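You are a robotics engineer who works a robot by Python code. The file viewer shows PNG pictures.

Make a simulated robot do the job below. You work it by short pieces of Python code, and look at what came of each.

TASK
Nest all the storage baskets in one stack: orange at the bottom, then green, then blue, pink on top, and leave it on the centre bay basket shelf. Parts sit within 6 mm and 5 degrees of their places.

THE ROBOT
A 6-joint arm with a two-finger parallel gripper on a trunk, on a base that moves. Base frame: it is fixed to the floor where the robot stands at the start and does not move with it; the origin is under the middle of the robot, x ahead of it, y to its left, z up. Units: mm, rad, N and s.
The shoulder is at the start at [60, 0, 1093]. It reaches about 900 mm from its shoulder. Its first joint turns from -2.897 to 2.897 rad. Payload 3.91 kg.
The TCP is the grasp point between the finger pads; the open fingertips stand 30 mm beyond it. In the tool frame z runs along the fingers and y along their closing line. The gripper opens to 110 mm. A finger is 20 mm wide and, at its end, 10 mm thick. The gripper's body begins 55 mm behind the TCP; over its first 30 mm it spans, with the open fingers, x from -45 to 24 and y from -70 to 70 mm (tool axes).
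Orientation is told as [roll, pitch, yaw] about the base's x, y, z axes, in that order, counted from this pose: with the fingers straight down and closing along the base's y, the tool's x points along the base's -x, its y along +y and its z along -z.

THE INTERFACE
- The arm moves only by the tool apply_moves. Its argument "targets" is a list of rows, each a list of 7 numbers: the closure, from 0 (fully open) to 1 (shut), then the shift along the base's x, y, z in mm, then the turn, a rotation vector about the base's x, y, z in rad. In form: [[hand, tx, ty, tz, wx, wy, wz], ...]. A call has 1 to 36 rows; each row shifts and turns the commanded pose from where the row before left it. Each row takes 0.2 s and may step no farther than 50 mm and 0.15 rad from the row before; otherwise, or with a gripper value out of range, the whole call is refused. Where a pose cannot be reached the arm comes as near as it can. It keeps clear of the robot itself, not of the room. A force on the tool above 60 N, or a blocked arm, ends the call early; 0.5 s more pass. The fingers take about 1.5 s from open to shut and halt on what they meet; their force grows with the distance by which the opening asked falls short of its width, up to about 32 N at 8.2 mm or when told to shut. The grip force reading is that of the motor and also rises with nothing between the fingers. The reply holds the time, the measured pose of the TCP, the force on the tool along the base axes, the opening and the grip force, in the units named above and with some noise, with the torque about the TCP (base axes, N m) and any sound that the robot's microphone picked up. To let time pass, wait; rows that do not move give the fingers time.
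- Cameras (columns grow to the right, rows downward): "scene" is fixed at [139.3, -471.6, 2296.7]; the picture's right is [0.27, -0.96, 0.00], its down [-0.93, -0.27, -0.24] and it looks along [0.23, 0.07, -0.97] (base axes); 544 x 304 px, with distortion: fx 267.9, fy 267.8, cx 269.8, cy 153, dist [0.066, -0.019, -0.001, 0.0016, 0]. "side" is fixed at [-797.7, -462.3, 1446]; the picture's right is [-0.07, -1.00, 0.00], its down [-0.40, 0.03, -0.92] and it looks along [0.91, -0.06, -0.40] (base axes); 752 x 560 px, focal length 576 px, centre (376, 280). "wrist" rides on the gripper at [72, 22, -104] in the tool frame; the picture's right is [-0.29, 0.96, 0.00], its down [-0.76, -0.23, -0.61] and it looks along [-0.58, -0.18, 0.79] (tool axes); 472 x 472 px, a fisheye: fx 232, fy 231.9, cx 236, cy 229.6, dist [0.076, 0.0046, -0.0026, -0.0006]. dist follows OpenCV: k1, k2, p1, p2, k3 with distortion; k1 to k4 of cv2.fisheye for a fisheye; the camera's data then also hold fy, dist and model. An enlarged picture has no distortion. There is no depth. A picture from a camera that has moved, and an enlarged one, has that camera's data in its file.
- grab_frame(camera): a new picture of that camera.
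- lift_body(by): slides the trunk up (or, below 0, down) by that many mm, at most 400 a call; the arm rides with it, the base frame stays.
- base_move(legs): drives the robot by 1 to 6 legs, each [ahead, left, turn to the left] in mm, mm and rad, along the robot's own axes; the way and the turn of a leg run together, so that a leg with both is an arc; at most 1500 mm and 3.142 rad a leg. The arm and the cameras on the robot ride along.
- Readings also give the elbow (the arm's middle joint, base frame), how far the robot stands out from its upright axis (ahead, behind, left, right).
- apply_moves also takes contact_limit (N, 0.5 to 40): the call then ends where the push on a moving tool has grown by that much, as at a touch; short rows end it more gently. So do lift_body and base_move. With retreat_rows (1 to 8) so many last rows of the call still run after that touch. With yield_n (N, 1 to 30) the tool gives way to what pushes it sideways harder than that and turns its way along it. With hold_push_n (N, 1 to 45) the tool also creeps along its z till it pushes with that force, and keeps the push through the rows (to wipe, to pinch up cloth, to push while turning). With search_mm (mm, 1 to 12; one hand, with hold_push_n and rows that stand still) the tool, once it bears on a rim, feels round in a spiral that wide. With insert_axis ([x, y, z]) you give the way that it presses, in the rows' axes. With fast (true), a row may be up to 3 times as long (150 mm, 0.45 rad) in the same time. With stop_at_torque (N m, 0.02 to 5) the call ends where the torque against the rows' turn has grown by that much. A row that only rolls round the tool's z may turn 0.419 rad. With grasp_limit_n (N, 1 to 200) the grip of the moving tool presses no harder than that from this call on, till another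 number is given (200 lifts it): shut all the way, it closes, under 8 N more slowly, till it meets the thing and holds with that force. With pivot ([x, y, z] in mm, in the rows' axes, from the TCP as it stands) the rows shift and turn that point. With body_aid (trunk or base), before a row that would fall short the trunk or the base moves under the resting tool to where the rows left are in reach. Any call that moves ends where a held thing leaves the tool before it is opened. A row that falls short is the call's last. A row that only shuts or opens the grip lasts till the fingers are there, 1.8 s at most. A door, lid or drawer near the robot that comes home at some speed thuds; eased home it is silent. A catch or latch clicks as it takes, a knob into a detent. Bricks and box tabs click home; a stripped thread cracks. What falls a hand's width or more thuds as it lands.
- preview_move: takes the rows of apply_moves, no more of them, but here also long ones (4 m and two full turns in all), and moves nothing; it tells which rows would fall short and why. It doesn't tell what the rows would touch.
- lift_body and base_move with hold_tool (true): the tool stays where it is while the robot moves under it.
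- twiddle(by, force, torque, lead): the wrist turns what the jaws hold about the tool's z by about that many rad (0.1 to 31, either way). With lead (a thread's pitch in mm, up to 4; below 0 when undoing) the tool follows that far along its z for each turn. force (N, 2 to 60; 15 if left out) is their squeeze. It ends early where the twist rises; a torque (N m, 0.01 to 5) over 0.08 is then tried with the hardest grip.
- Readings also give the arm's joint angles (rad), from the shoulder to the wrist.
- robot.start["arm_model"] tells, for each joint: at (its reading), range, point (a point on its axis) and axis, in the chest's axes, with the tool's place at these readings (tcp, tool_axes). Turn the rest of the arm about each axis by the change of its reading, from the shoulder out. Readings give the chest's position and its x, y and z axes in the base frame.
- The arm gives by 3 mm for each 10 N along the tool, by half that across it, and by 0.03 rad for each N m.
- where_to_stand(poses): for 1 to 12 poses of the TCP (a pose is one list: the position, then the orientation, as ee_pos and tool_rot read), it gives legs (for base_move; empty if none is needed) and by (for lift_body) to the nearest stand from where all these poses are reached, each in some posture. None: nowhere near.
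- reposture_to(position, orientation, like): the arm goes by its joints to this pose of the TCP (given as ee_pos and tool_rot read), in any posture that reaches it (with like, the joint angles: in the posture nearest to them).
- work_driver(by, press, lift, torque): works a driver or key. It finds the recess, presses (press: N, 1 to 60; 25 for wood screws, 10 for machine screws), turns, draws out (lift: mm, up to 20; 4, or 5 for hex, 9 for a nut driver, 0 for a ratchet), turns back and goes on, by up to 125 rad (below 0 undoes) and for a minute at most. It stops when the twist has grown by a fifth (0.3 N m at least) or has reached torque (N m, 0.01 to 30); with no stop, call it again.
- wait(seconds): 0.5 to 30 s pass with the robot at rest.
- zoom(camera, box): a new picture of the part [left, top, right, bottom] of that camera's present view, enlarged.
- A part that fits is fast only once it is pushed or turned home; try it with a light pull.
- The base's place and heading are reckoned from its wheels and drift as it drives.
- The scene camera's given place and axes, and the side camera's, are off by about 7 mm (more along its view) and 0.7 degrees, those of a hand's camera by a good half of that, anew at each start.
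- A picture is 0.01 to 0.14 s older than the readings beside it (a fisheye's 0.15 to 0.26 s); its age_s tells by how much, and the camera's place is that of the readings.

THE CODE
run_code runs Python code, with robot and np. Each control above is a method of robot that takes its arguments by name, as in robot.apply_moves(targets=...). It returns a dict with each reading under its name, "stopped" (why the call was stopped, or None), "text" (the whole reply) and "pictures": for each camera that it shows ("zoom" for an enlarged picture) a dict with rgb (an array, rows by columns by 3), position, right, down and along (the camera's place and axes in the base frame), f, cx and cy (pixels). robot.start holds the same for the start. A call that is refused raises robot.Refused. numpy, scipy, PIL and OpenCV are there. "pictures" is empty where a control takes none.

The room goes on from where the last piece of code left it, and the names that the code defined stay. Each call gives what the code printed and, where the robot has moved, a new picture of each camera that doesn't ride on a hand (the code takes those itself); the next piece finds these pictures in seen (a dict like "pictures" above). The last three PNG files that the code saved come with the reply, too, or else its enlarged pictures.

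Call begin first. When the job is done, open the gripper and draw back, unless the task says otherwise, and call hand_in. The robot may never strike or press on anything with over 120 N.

Request:
begin()

```text
The code runs in /workdir/runs/start0.
time: 0.0
ee_pos: [455.6, 95.5, 1160.7]
tool_rot: [-0.001, 0.0, 0.0]
force: [-0.1, -0.2, -0.1]
torque: [0.03, 0.0, -0.02]
width: 110.0
gripper_force: 0.1
joint angles: [-0.234, 0.302, 0.0, 1.429, 0.0, 1.41, 0.234]
elbow: [137.5, 17.8, 1446.7]
trunk travel left (down, up): [-533.0, 57.0]
robot x, y, heading: [-2.8, -4.2, 0.003]
stands out: [503.0, 296.0, 296.0, 296.0]
chest position: [0.0, 1.0, 1092.5]
chest axes: [[1.0, 0.0, -0.0005], [0.0, 1.0, -0.0006], [0.0005, 0.0006, 1.0]]
at 0 s; pictures: scene, side
```

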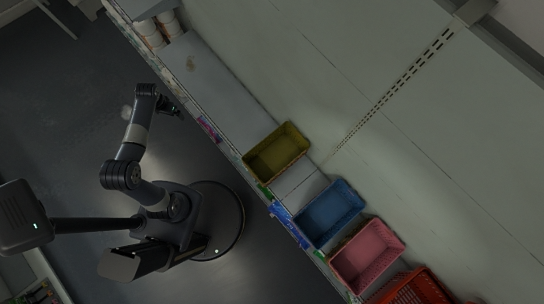

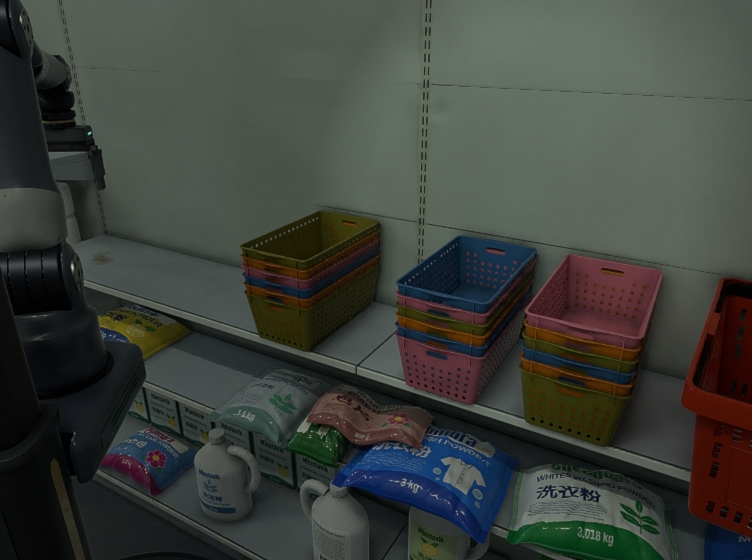

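```python
import json
print(robot.start.keys())
print(robot.start['arm_model'])
print(robot.start['text'])
from PIL import Image
def save(p,name,gain=1.0):
    a=p['rgb'].astype(float)
    a=np.clip(255*(a/255*gain)**0.75,0,255).astype(np.uint8)
    Image.fromarray(a).save(name)
r=robot.zoom(camera='side',box=[230,190,400,360]); save(r['pictures']['zoom'],'z1.png',1.5)
print({k:(v if k!='rgb' else v.shape) for k,v in r['pictures']['zoom'].items()})
r=robot.zoom(camera='side',box=[380,225,560,415]); save(r['pictures']['zoom'],'z2.png',1.5)
r=robot.zoom(camera='side',box=[495,245,695,455]); save(r['pictures']['zoom'],'z3.png',1.5)
```

```text
dict_keys(['stopped', 'text', 'time', 'ee_pos', 'tool_rot', 'force', 'torque', 'width', 'gripper_force', 'joint angles', 'elbow', 'trunk travel left (down, up)', 'robot x, y, heading', 'stands out', 'chest position', 'chest axes', 'pictures', 'arm_model'])
{'at': [-0.2344, 0.30194, 0.0, 1.42925, 0.0, 1.4104, 0.2344], 'range': [[-2.86234, 2.86234], [-1.46608, 2.05949], [0.0, 0.0], [0.03491, 2.6529], [-2.86234, 2.86234], [-2.00713, 2.00713], [-3.00197, 3.00197]], 'point': [[59.5, -0.6, -165.4], [59.5, -0.7, 0.2], [91.0, 6.8, 104.5], [136.7, 17.6, 356.7], [235.3, 41.2, 310.0], [454.7, 93.6, 273.6], [454.8, 93.6, 203.6]], 'axis': [[0.0005, 0.0006, -1.0], [-0.2323, 0.9727, 0.0005], [0.0, 0.0, 0.0], [-0.2323, 0.9727, 0.0005], [0.9602, 0.2294, -0.1591], [-0.2323, 0.9727, 0.0004], [0.0005, 0.0006, -1.0]], 'slides': [False, False, False, False, False, False, False], 'tcp': [454.8, 93.7, 68.6], 'tool_axes': [[-1.0, -0.0001, -0.0005], [-0.0001, 1.0, 0.0006], [0.0005, 0.0006, -1.0]]}
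time: 0.0
ee_pos: [455.6, 95.5, 1160.7]
tool_rot: [-0.001, 0.0, 0.0]
force: [-0.1, -0.2, -0.1]
torque: [0.03, 0.0, -0.02]
width: 110.0
gripper_force: 0.1
joint angles: [-0.234, 0.302, 0.0, 1.429, 0.0, 1.41, 0.234]
elbow: [137.5, 17.8, 1446.7]
trunk travel left (down, up): [-533.0, 57.0]
robot x, y, heading: [-2.8, -4.2, 0.003]
stands out: [503.0, 296.0, 296.0, 296.0]
chest position: [0.0, 1.0, 1092.5]
chest axes: [[1.0, 0.0, -0.0005], [0.0, 1.0, -0.0006], [0.0005, 0.0006, 1.0]]
{'position': array([-797.7, -462.3, 1446. ]), 'right': array([-0.0702, -0.9975,  0.    ]), 'down': array([-0.3985,  0.028 , -0.9168]), 'along': array([ 0.9145, -0.0643, -0.3995]), 'f': 1896.6, 'cx': 576.9, 'cy': 296.5, 'age_s': 0.088, 'rgb': (560, 752, 3)}
at 0 s; pictures: z1.png, z2.png, z3.png
```

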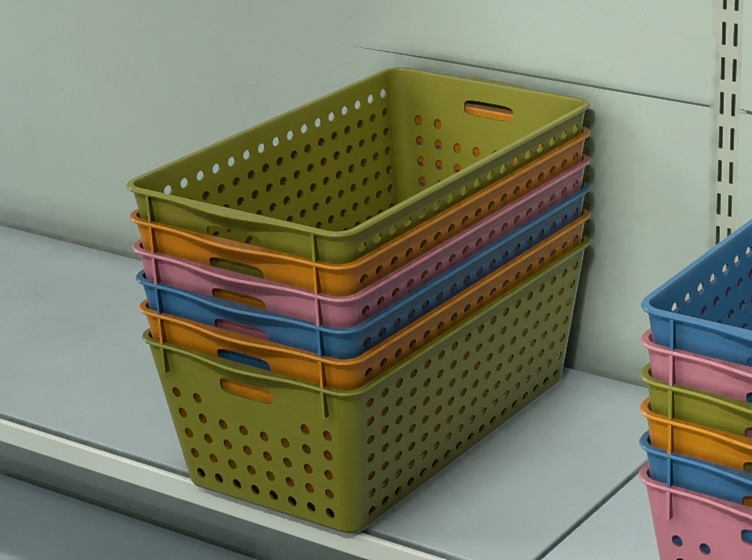

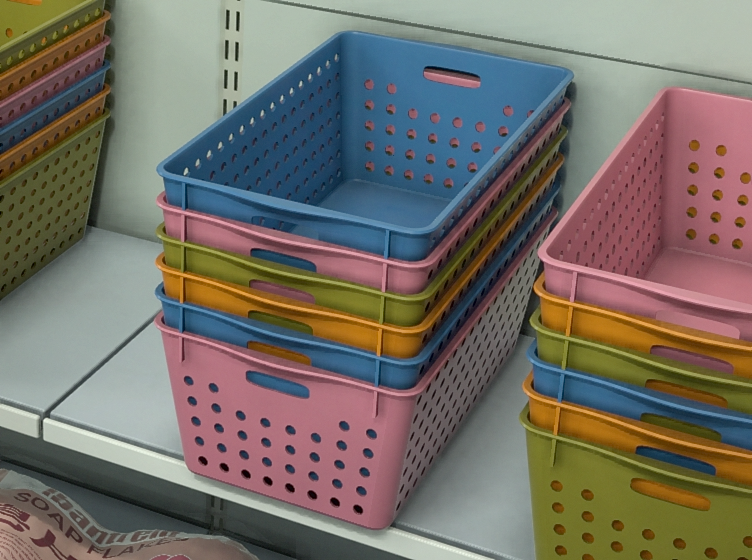

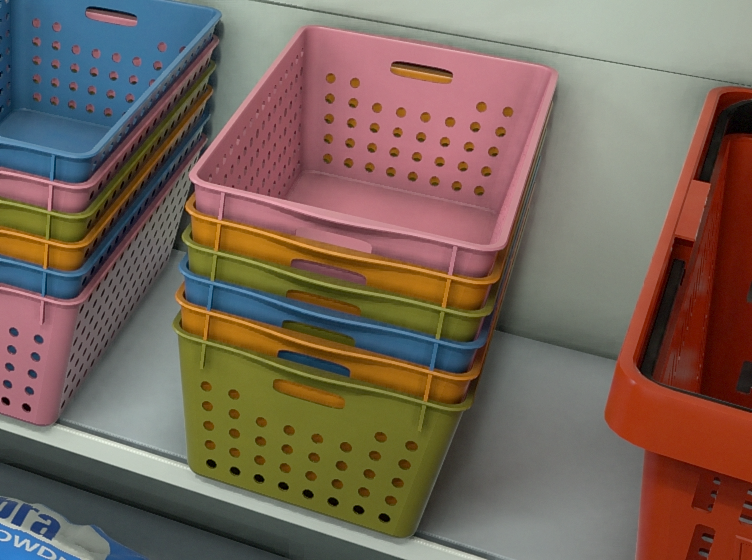

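```python
import cv2
def save2(p,name,gain=1.0,scale=2):
    a=p['rgb'].astype(float)
    a=np.clip(255*(a/255*gain)**0.7,0,255).astype(np.uint8)
    if scale!=1: a=cv2.resize(a,None,fx=scale,fy=scale,interpolation=cv2.INTER_CUBIC)
    Image.fromarray(a).save(name)
r=robot.grab_frame(camera='scene'); save2(r['pictures']['scene'],'s1.png',1.5,3)
r=robot.grab_frame(camera='side'); save2(r['pictures']['side'],'s2.png',1.5,2)
r=robot.grab_frame(camera='wrist'); save2(r['pictures']['wrist'],'s3.png',1.5,2)
print({k:(v if k!='rgb' else v.shape) for k,v in r['pictures']['wrist'].items()})
```

```text
{'position': array([ 383.3,  118.2, 1265.4]), 'right': array([ 2.892e-01,  9.573e-01, -5.000e-04]), 'down': array([ 0.7594, -0.2292,  0.6089]), 'along': array([ 0.5828, -0.1766, -0.7933]), 'f': 232.0, 'cx': 236.0, 'cy': 229.6, 'fy': 231.9, 'dist': array([ 0.076 ,  0.0046, -0.0026, -0.0006]), 'model': 'fisheye', 'age_s': 0.189, 'rgb': (472, 472, 3)}
at 0 s; pictures: s1.png, s2.png, s3.png
```

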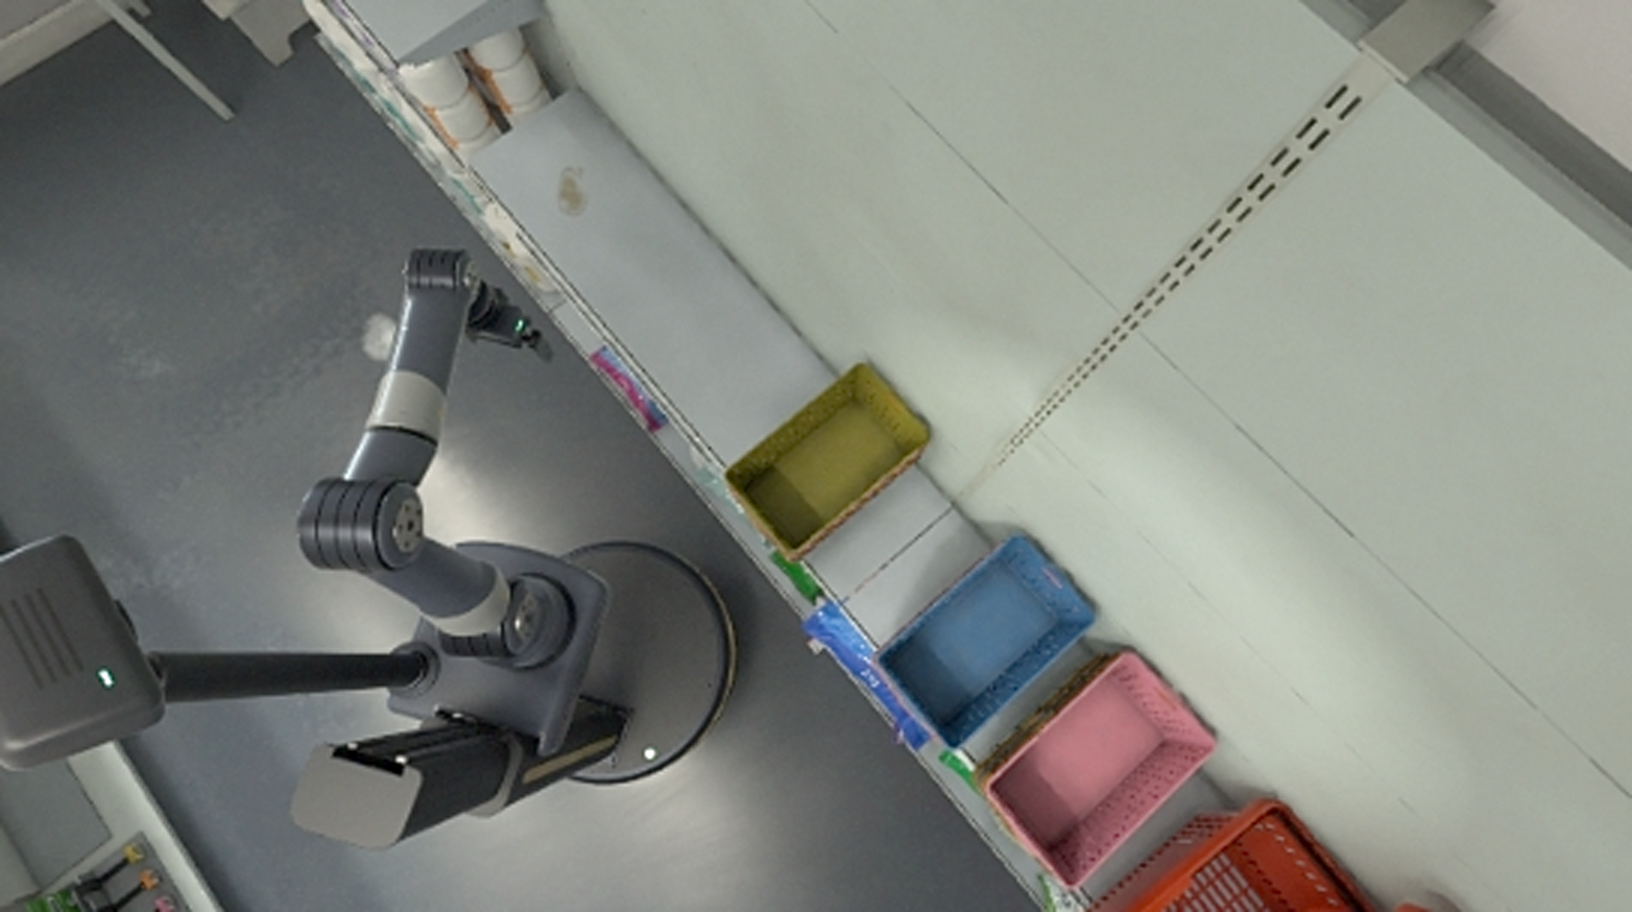

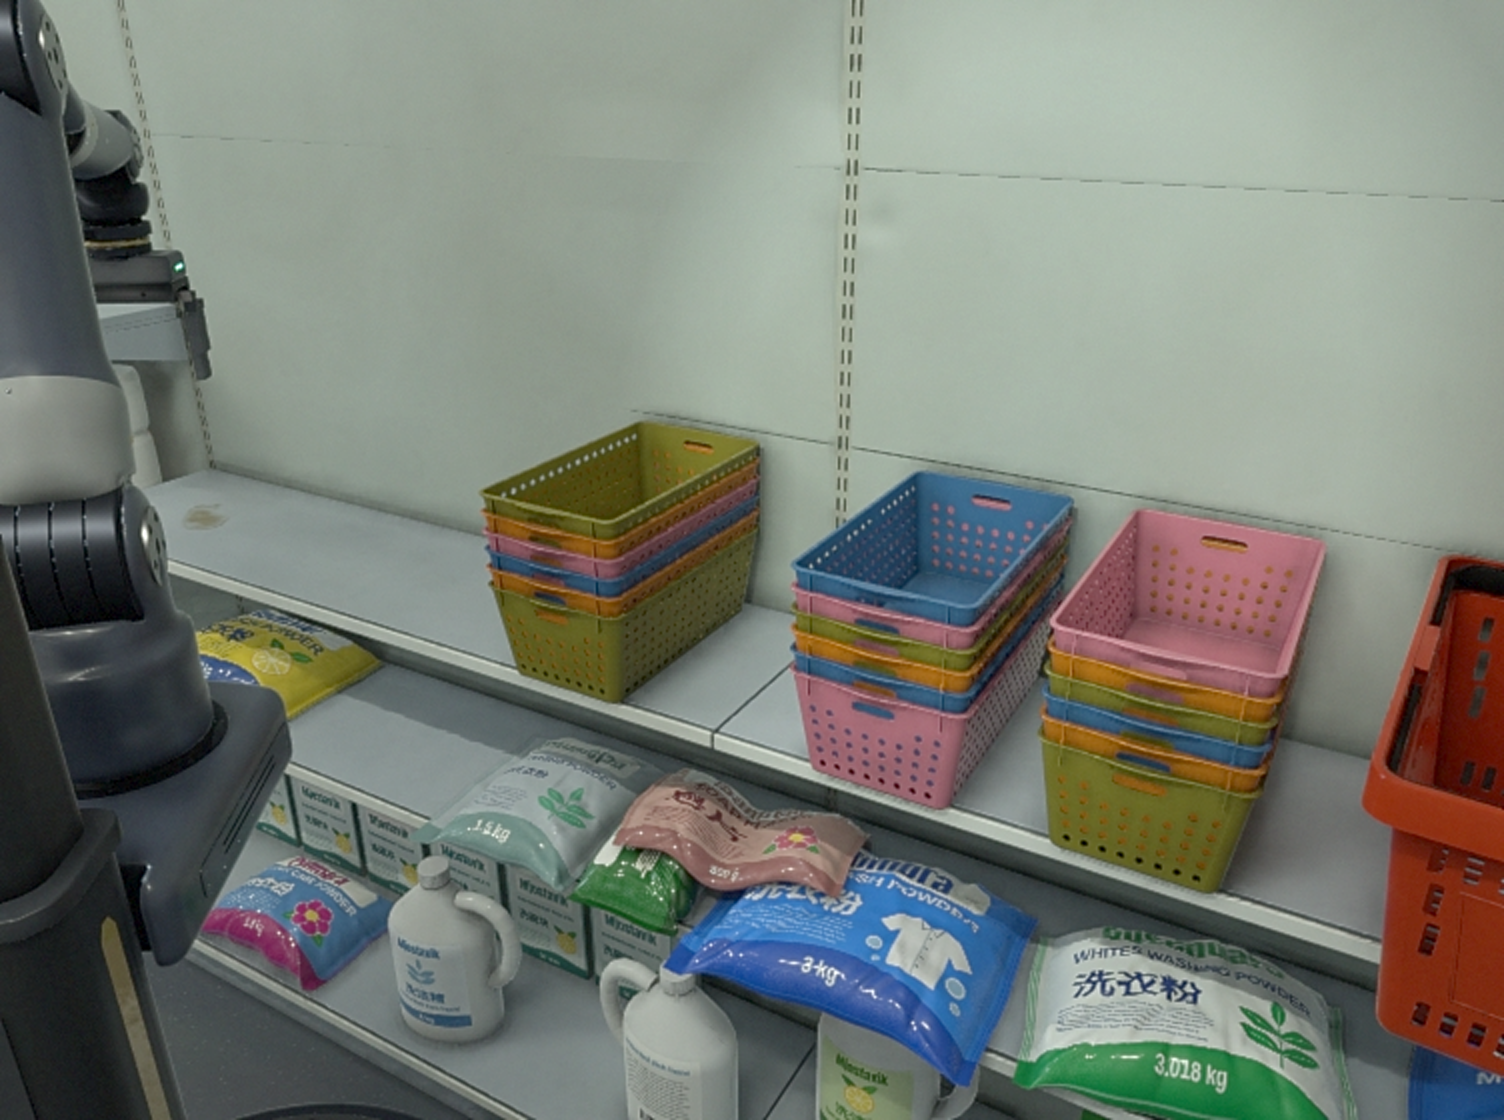

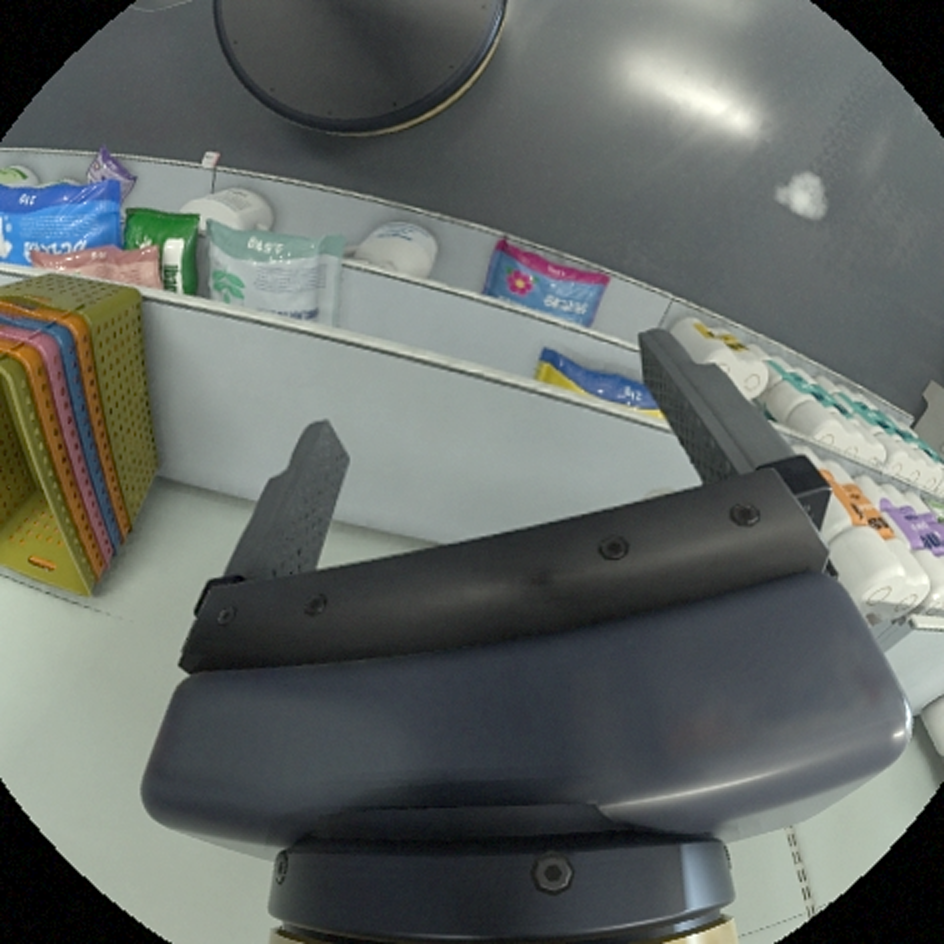

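```python
def ray(p,u,v):
    K=np.array([[p['f'],0,p['cx']],[0,p.get('fy',p['f']),p['cy']],[0,0,1.]])
    pt=np.array([[[u,v]]],float)
    if p.get('model')=='fisheye':
        xd=(u-p['cx'])/p['f']; yd=(v-p['cy'])/p.get('fy',p['f']); td=np.hypot(xd,yd); k=p['dist']; t=td
        for _ in range(20):
            f=t*(1+k[0]*t**2+k[1]*t**4+k[2]*t**6+k[3]*t**8)-td
            t-=f/(1+3*k[0]*t**2+5*k[1]*t**4+7*k[2]*t**6+9*k[3]*t**8)
        s=np.sin(t)/max(td,1e-9)
        d=xd*s*np.array(p['right'])+yd*s*np.array(p['down'])+np.cos(t)*np.array(p['along'])
        return np.array(p['position'],float),d/np.linalg.norm(d)
    elif 'dist' in p and p['dist'] is not None:
        x,y=cv2.undistortPoints(pt,K,np.array(p['dist'],float))[0,0]
    else:
        x,y=(u-p['cx'])/p['f'],(v-p['cy'])/p.get('fy',p['f'])
    d=x*np.array(p['right'])+y*np.array(p['down'])+np.array(p['along'])
    return np.array(p['position'],float),d/np.linalg.norm(d)
def proj(p,X):
    X=np.atleast_2d(X)-np.array(p['position'])
    c=np.stack([X@np.array(p['right']),X@np.array(p['down']),X@np.array(p['along'])],1)
    fy=p.get('fy',p['f'])
    if p.get('model')=='fisheye':
        r=np.hypot(c[:,0],c[:,1]); t=np.arctan2(r,c[:,2]); k=p['dist']
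        td=t*(1+k[0]*t**2+k[1]*t**4+k[2]*t**6+k[3]*t**8)
        return np.stack([p['cx']+p['f']*td*c[:,0]/r,p['cy']+fy*td*c[:,1]/r],1)
    x=c[:,0]/c[:,2]; y=c[:,1]/c[:,2]
    if 'dist' in p and p['dist'] is not None:
        k1,k2,p1,p2,k3=p['dist']; r2=x*x+y*y; s=1+k1*r2+k2*r2*r2+k3*r2**3
        x,y=x*s+2*p1*x*y+p2*(r2+2*x*x), y*s+p1*(r2+2*y*y)+2*p2*x*y
    return np.stack([p['cx']+p['f']*x,p['cy']+fy*y],1)
def onz(p,u,v,z):
    o,d=ray(p,u,v); return o+d*(z-o[2])/d[2]
def tri(*obs):
    A=np.zeros((3,3));b=np.zeros(3);rs=[]
    for p,u,v in obs:
        o,d=ray(p,u,v);M=np.eye(3)-np.outer(d,d);A+=M;b+=M@o;rs.append((o,M))
    X=np.linalg.solve(A,b)
    return X,[round(float(np.linalg.norm(M@(X-o))),1) for o,M in rs]
np.set_printoptions(precision=2,suppress=True,linewidth=150)
sc=robot.grab_frame(camera='scene')['pictures']['scene']
sd=robot.grab_frame(camera='side')['pictures']['side']
pts={'A_fl':((727,471),(481,493)),'A_fr':((795,558),(620,526)),'A_bl':((862,363),(640,423)),'A_br':((930,436),(761,443)),
'B_fl':((877,656),(793,566)),'B_fr':((951,748),(974,612)),'B_bl':((1019,536),(918,472)),'B_br':((1098,618),(1074,497)),
'C_fl':((984,785),(1051,626)),'C_fr':((1072,890),(1286,680)),'C_bl':((1128,651),(1138,511)),'C_br':((1217,743),(1327,541)),
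'seam_f':((843,602),(714,733)),'leftback':((578,88),(212,470))}
for k,(a,b) in pts.items():
    print(k,*tri((sc,(a[0]+.5)/3-.5,(a[1]+.5)/3-.5),(sd,(b[0]+.5)/2-.5,(b[1]+.5)/2-.5)))
r=robot.zoom(camera='scene',box=[230,105,370,205]); zA=r['pictures']['zoom']; save2(zA,'z1.png',1.5,2)
r=robot.zoom(camera='scene',box=[280,165,460,304]); zB=r['pictures']['zoom']; save2(zB,'z2.png',1.5,2)
r=robot.zoom(camera='scene',box=[60,0,260,110]); save2(r['pictures']['zoom'],'z3.png',1.5,2)
```

```text
A_fl [ 391.47 -254.63 1014.89] [3.2, 3.2]
A_fr [ 285.32 -404.66 1014.85] [0.1, 0.1]
A_bl [ 632.46 -420.12 1017.86] [1.8, 1.8]
A_br [ 539.48 -564.78 1017.38] [1.9, 1.9]
B_fl [ 174.94 -568.31 1014.38] [0.1, 0.1]
B_fr [  76.22 -711.5  1009.84] [3.0, 3.0]
B_bl [ 416.91 -736.39 1018.74] [1.5, 1.5]
B_br [ 324.79 -882.29 1018.55] [1.5, 1.5]
C_fl [  40.21 -768.23 1012.58] [2.1, 2.1]
C_fr [ -60.2  -918.19 1011.56] [3.1, 3.1]
C_bl [ 288.78 -937.27 1014.68] [2.8, 2.8]
C_br [  193.59 -1085.81  1015.34] [5.1, 5.1]
seam_f [ 257.66 -497.98  785.05] [2.7, 2.7]
leftback [1152.35  335.92  793.17] [2.0, 2.0]
at 0 s; pictures: z1.png, z2.png, z3.png
```

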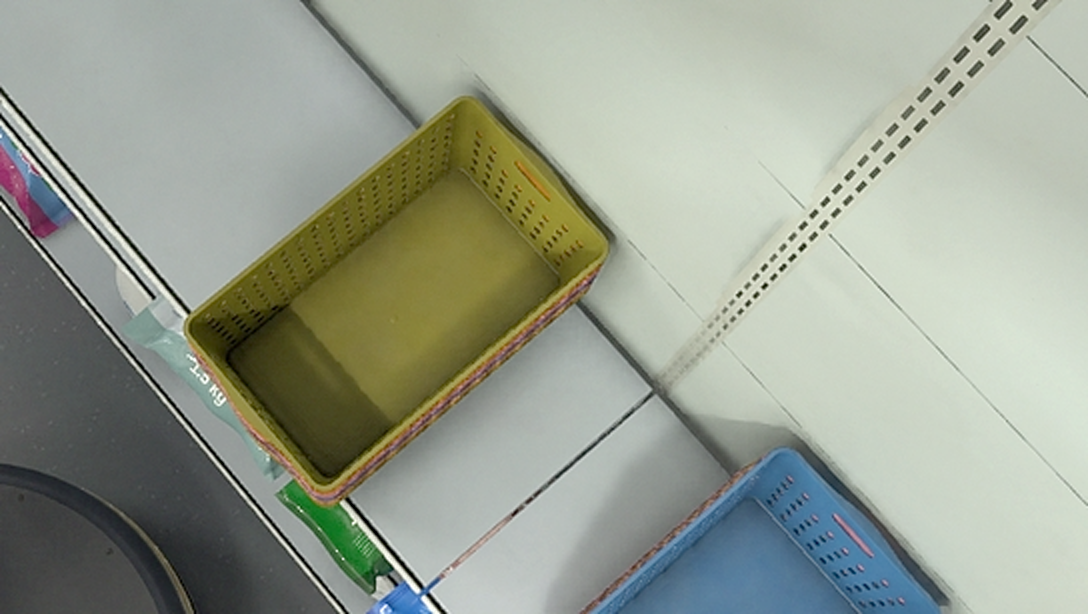

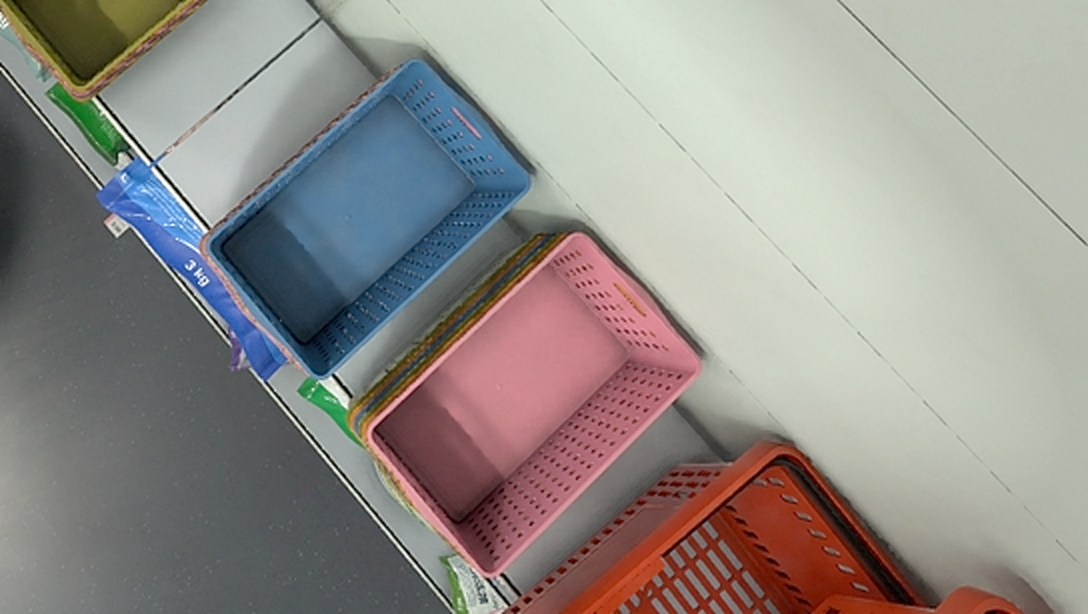

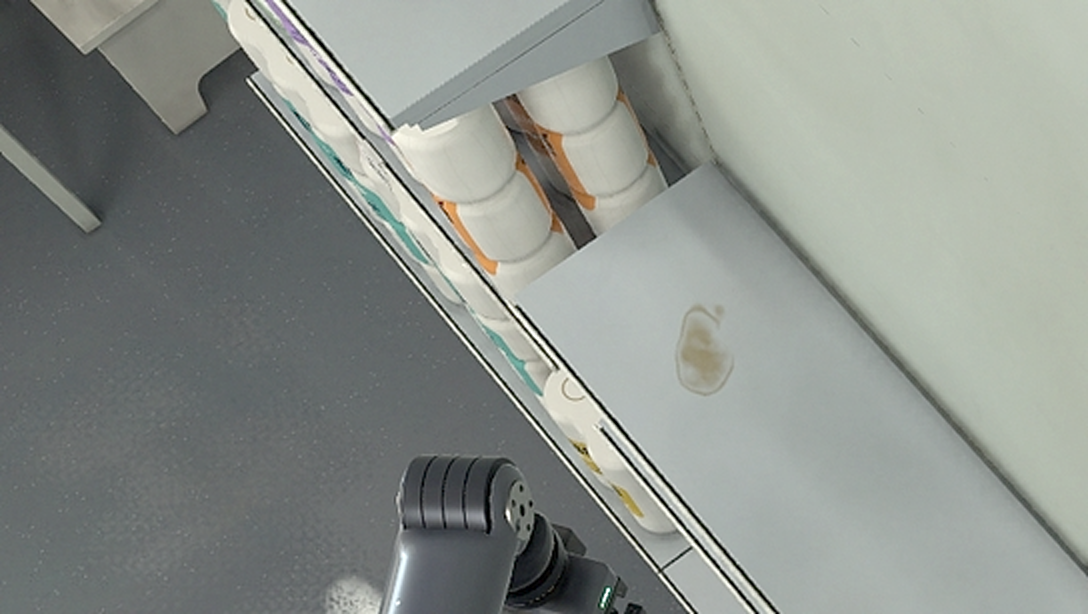

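```python
import time
TH=np.radians(-34.4)
def R2(a): return np.array([[np.cos(a),-np.sin(a),0],[np.sin(a),np.cos(a),0],[0,0,1]])
def toS(X): return np.array(X)@R2(TH)
def toB(S): return np.array(S)@R2(TH).T
r=robot.zoom(camera='side',box=[385,265,510,358]); zs1=r['pictures']['zoom']; save2(zs1,'z1.png',1.5,2)
r=robot.zoom(camera='side',box=[505,295,665,455]); zs2=r['pictures']['zoom']; save2(zs2,'z2.png',1.5,2)
r=robot.zoom(camera='side',box=[230,225,355,318]); zs3=r['pictures']['zoom']; save2(zs3,'z3.png',1.5,2)
for k,(a,b) in pts.items():
    print(k,toS(tri((sc,(a[0]+.5)/3-.5,(a[1]+.5)/3-.5),(sd,(b[0]+.5)/2-.5,(b[1]+.5)/2-.5))[0]))
```

```text
A_fl [ 466.86   11.07 1014.89]
A_fr [ 464.04 -172.7  1014.85]
A_bl [ 759.2    10.67 1017.86]
A_br [ 764.22 -161.22 1017.38]
B_fl [ 465.42 -370.09 1014.38]
B_fr [ 464.86 -544.01 1009.84]
B_bl [ 760.04 -372.07 1018.74]
B_br [ 766.46 -544.49 1018.55]
C_fl [ 467.2  -611.16 1012.58]
C_fr [ 469.07 -791.62 1011.56]
C_bl [ 767.8  -610.2  1014.68]
C_br [ 773.18 -786.55 1015.34]
seam_f [ 493.94 -265.31  785.05]
leftback [761.03 928.21 793.17]
at 0 s; pictures: z1.png, z2.png, z3.png
```

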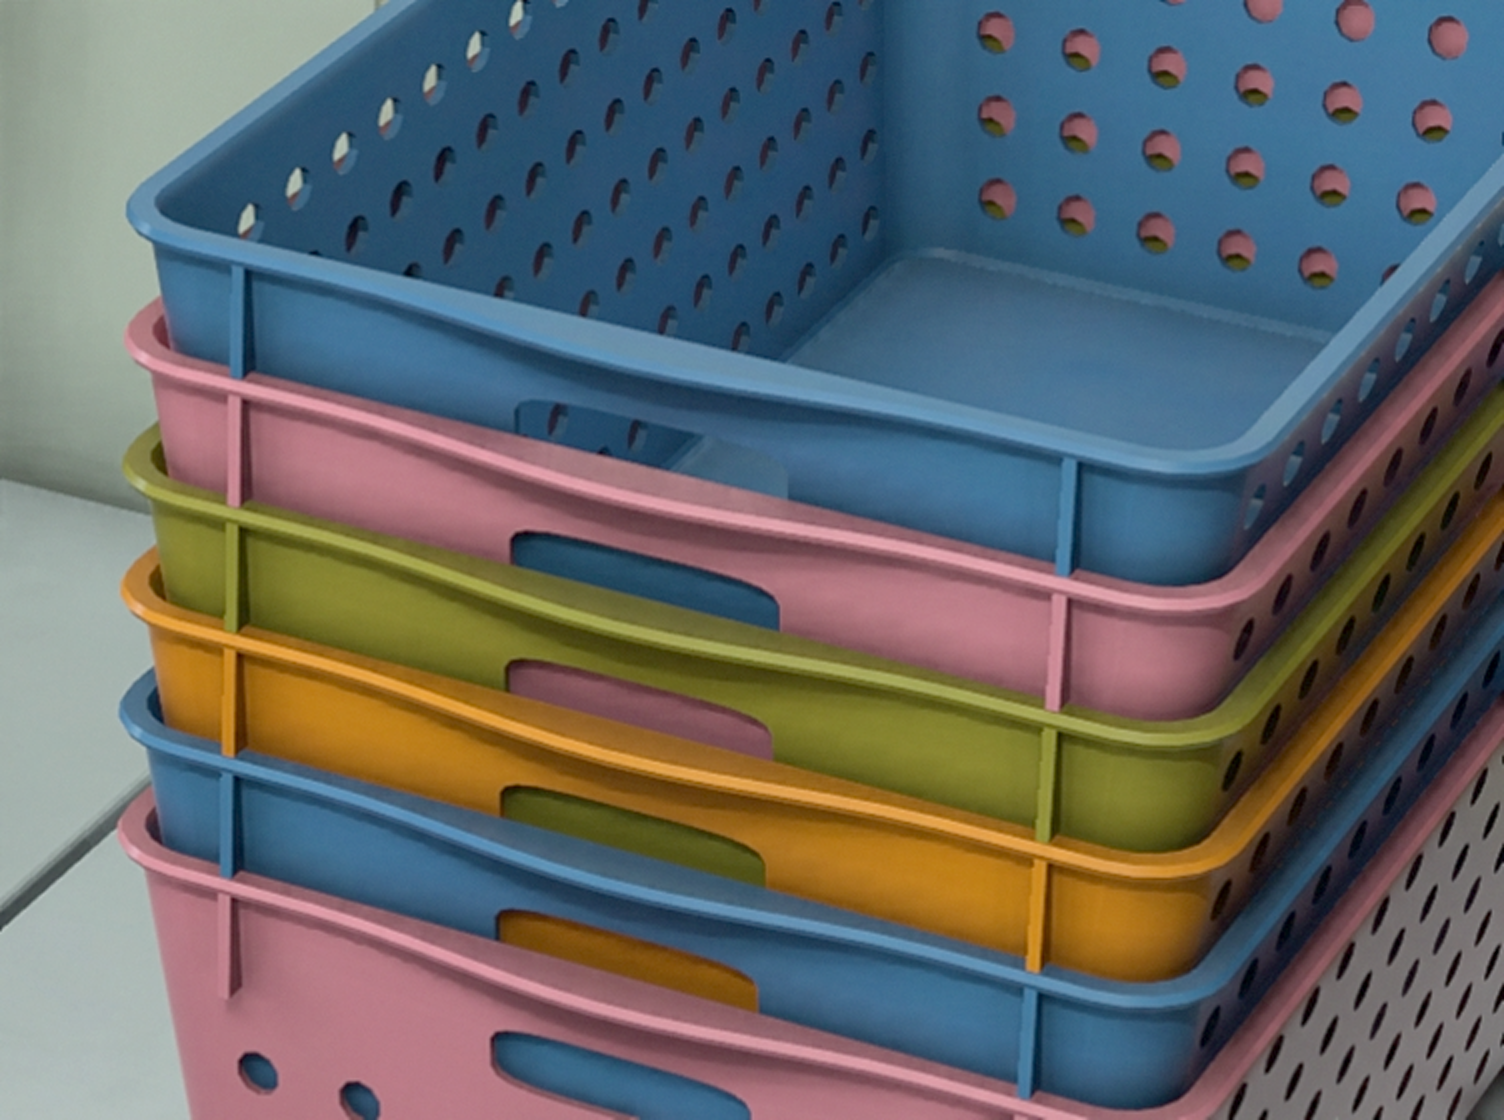

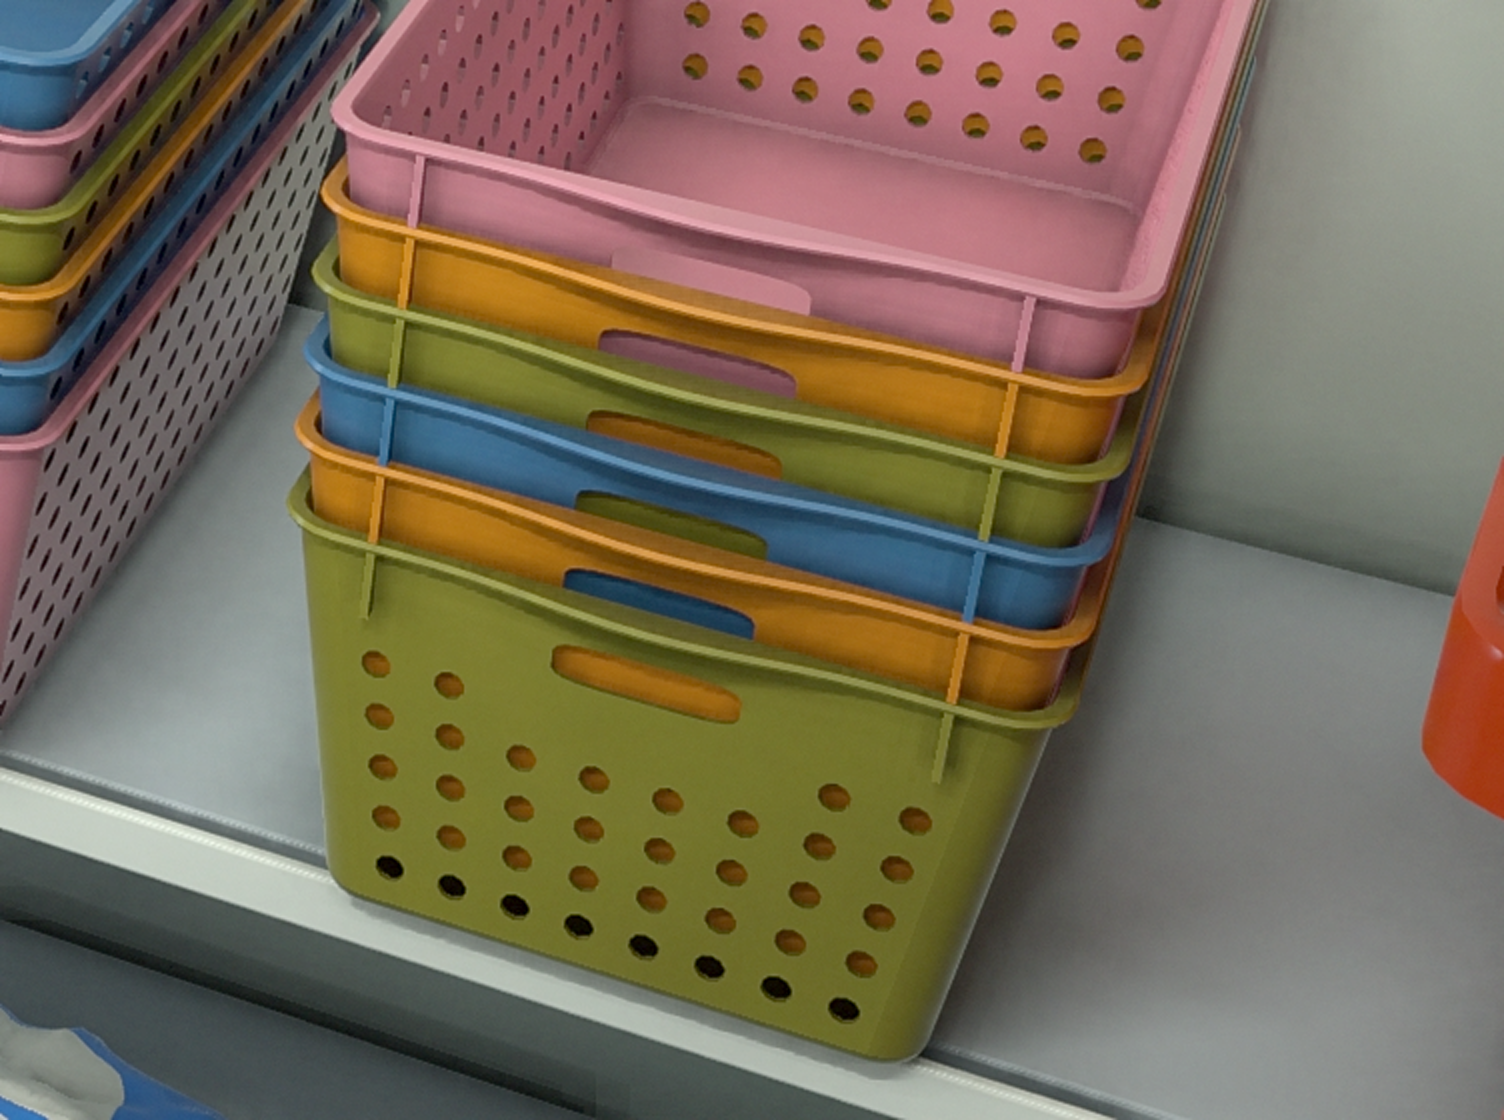

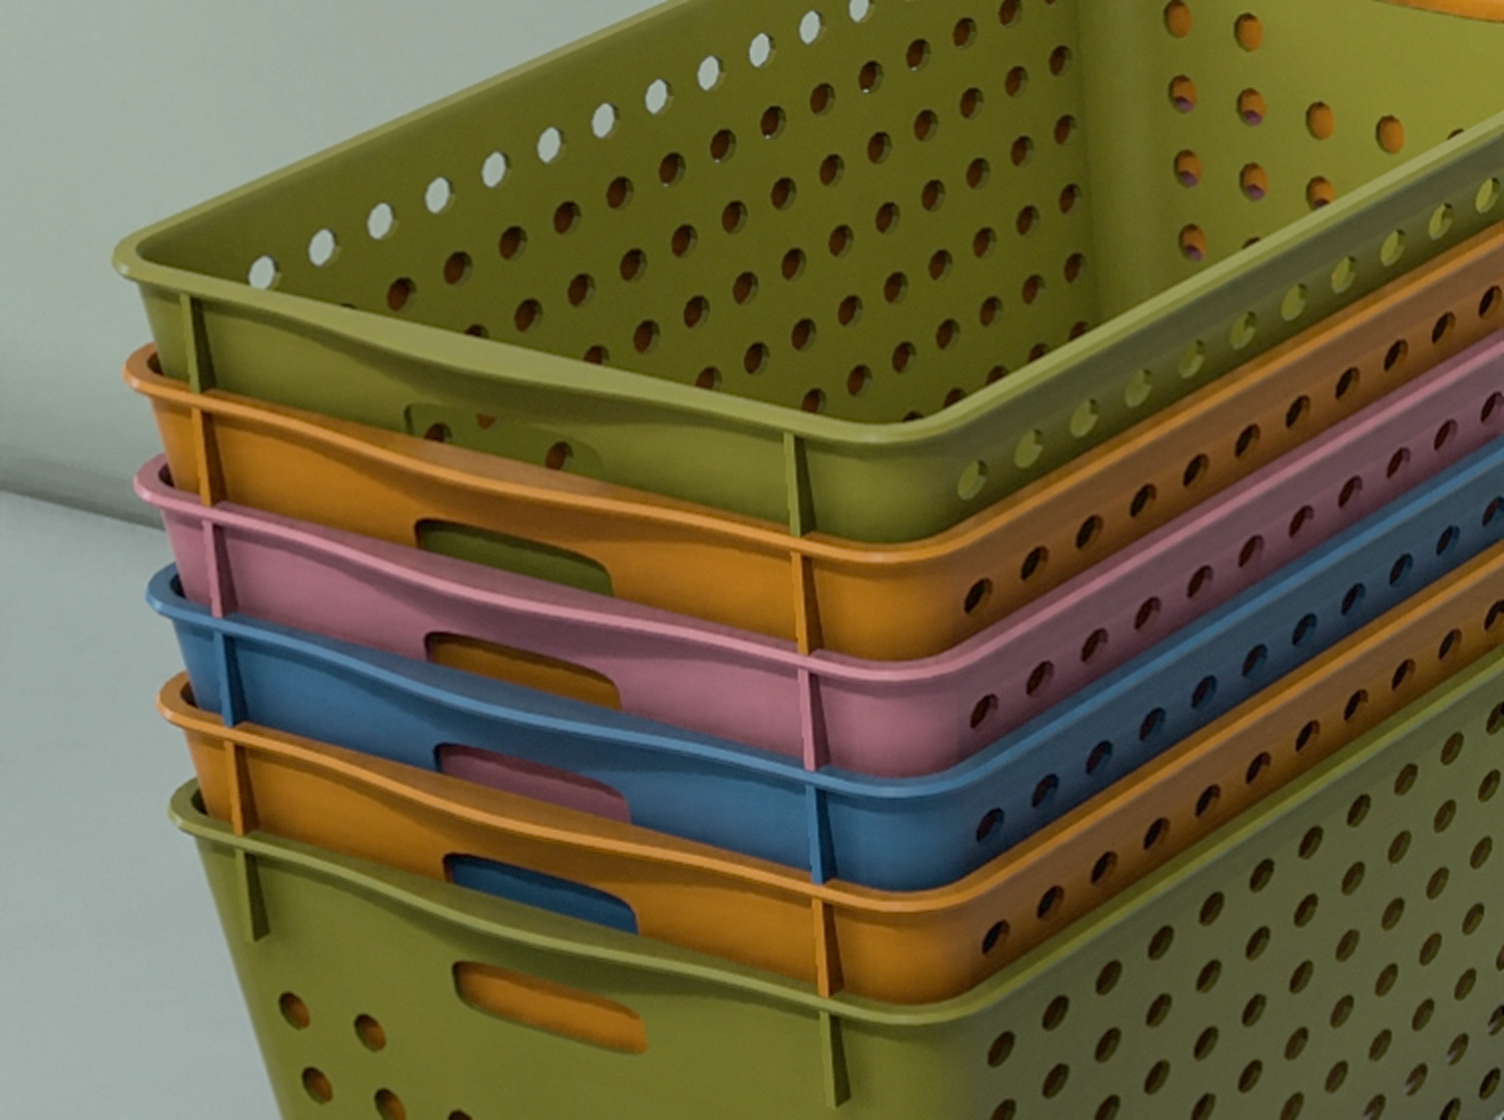

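```python
from scipy.spatial.transform import Rotation as Rot
R0=np.diag([-1.,1,-1])
def Rtool(rpy): return Rot.from_euler('xyz',rpy).as_matrix()@R0
ST={}
def upd(r):
    if 'ee_pos' in r: ST.update({k:v for k,v in r.items() if k not in('pictures',)})
    return r
def brief(r=None):
    r=r or ST
    print('t',r['time'],'S',toS(r['ee_pos']),'rot',r['tool_rot'],'F',r['force'],'T',r['torque'],'w',r['width'],'gf',r['gripper_force'],'stop',r['stopped'])
w0=robot.grab_frame(camera='wrist')['pictures']['wrist']
print('tag',toS(tri((w0,211/2,158/2),(zB,115/2,223/2))[0]))
print('lowseam',toS(tri((w0,671/2,298/2),(sc,548/3,308/3))[0]))
r=upd(robot.base_move(legs=[[0,0,float(TH)]])); print(r['text'])
r=robot.grab_frame(camera='wrist'); save2(r['pictures']['wrist'],'s3.png',1.2,2)
```

```text
tag [ 416.01 -288.56  117.21]
lowseam [429.56 935.58 105.38]
time: 1.9
ee_pos: [429.9, -178.8, 1162.0]
tool_rot: [-0.001, 0.0, -0.601]
force: [0.0, 0.1, 0.1]
torque: [0.0, 0.03, 0.0]
width: 110.0
gripper_force: 0.1
joint angles: [-0.234, 0.304, 0.0, 1.428, 0.0, 1.412, 0.234]
elbow: [124.0, -63.9, 1447.3]
trunk travel left (down, up): [-533.0, 57.0]
robot x, y, heading: [1.9, -0.9, -0.6]
stands out: [503.0, 296.0, 296.0, 296.0]
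chest position: [-0.2, -0.1, 1093.9]
chest axes: [[0.8247, -0.5656, -0.0006], [0.5656, 0.8247, -0.0005], [0.0007, 0.0001, 1.0]]
at 2 s; pictures: scene, side, s3.png
```

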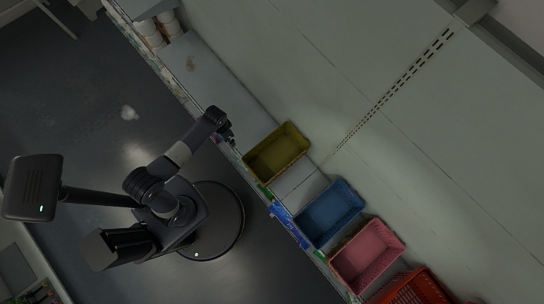

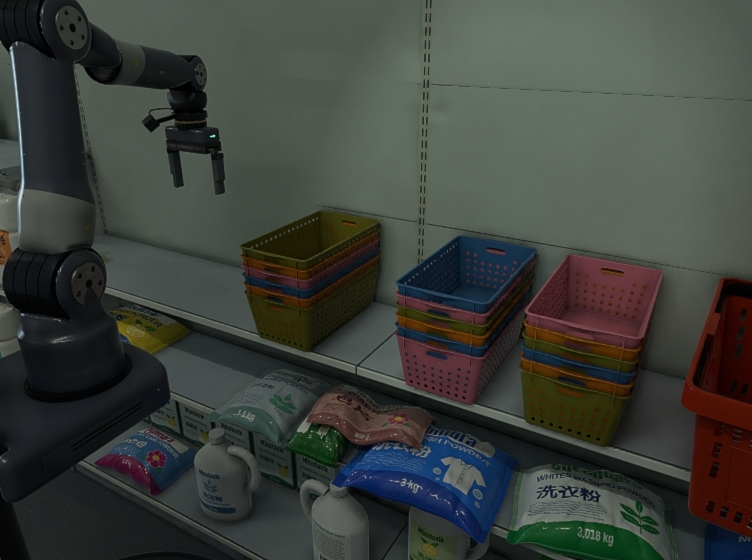

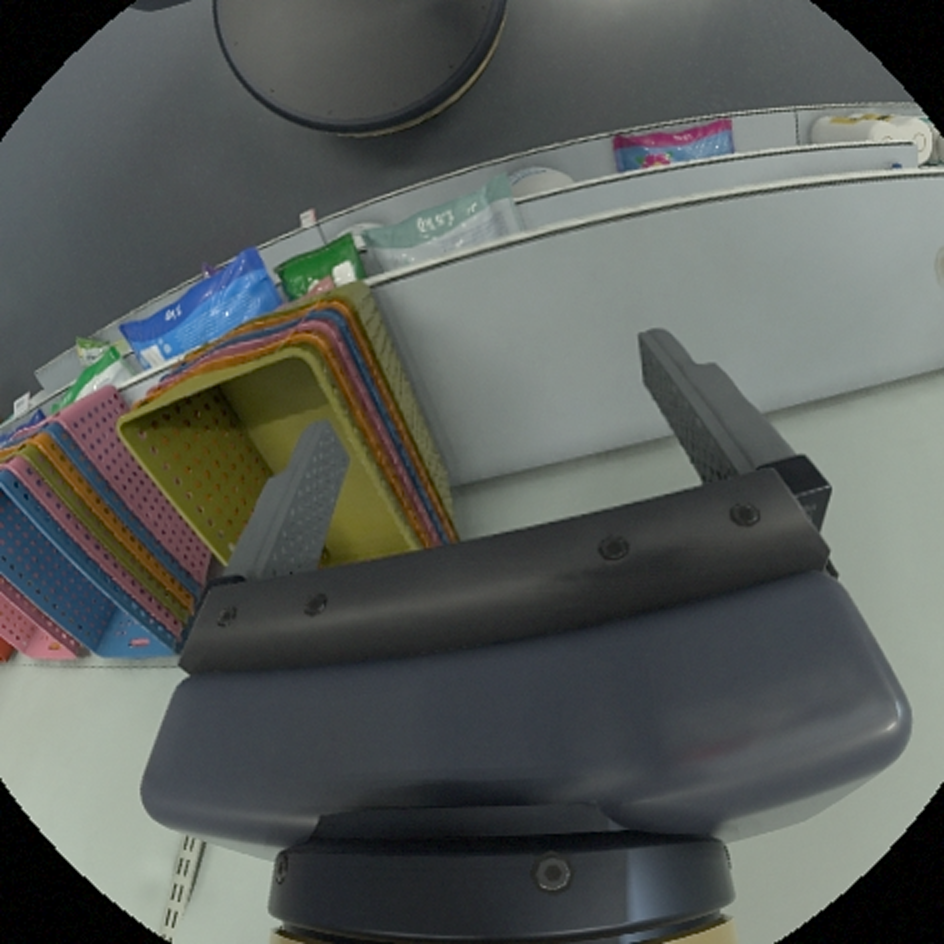

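```python
def RS(roll=0,pitch=0,yaw=0):
    # tool orientation given in shelf frame (deg) -> base matrix
    return R2(TH)@Rot.from_euler('xyz',[roll,pitch,yaw],degrees=True).as_matrix()@R0
GRIP=[0.0]
def rows_to(p0,Ra,p1,Rb,hand,step=35,astep=0.1,ease=True):
    d=np.array(p1)-np.array(p0); w=Rot.from_matrix(Rb@Ra.T).as_rotvec()
    n=int(max(1,np.ceil(np.linalg.norm(d)/step),np.ceil(np.linalg.norm(w)/astep)))
    wt=np.ones(n)
    if ease and n>=2:
        wt=np.array([0.35,0.7]+[1]*(n-2)+[0.7,0.35]) if n>2 else np.array([.35,.7,.7,.35])
    wt=wt/wt.sum()
    return [[float(hand)]+[float(x) for x in d*k]+[float(x) for x in w*k] for k in wt]
def cur(): return np.array(ST['ee_pos'],float),Rtool(ST['tool_rot'])
def go(S=None,R=None,hand=None,step=35,astep=0.1,check=True,**kw):
    p0,Ra=cur()
    p1=p0 if S is None else toB(S); Rb=Ra if R is None else R
    if hand is not None: GRIP[0]=hand
    rows=rows_to(p0,Ra,p1,Rb,GRIP[0],step,astep)
    for i in range(0,len(rows),36):
        r=upd(robot.apply_moves(targets=rows[i:i+36],**kw))
        if r['stopped']: print('STOPPED',r['stopped']); break
    return r
def prev(S,R):
    p0,Ra=cur(); w=Rot.from_matrix(R@Ra.T).as_rotvec()
    return robot.preview_move(targets=[[GRIP[0]]+list(map(float,toB(S)-p0))+list(map(float,w))])
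print(prev([330,-150,1300],RS(0,-50,-55))['text'])
r=go([330,-150,1300],RS(0,-50,-55)); print(r['text']); print(r['pictures'].keys())
r=robot.grab_frame(camera='wrist'); save2(r['pictures']['wrist'],'s3.png',1.2,2)
```

```text
every row is in reach
time: 5.2
ee_pos: [185.8, -308.9, 1299.8]
tool_rot: [0.005, -0.873, -1.563]
force: [-0.4, -1.1, 0.2]
torque: [0.0, -0.01, -0.01]
width: 110.0
gripper_force: 0.0
joint angles: [0.12, -0.367, 0.0, 1.82, -0.682, 1.119, 0.962]
elbow: [-70.6, 71.1, 1422.1]
joints allow a turn about the tool's z of: [1.92, -3.84]
trunk travel left (down, up): [-533.0, 57.0]
robot x, y, heading: [1.9, -0.9, -0.6]
stands out: [398.0, 296.0, 296.0, 296.0]
chest position: [0.7, -0.6, 1092.1]
chest axes: [[0.8247, -0.5655, 0.0003], [0.5655, 0.8247, -0.0004], [0.0, 0.0005, 1.0]]
dict_keys([])
at 5 s; pictures: scene, side, s3.png
```

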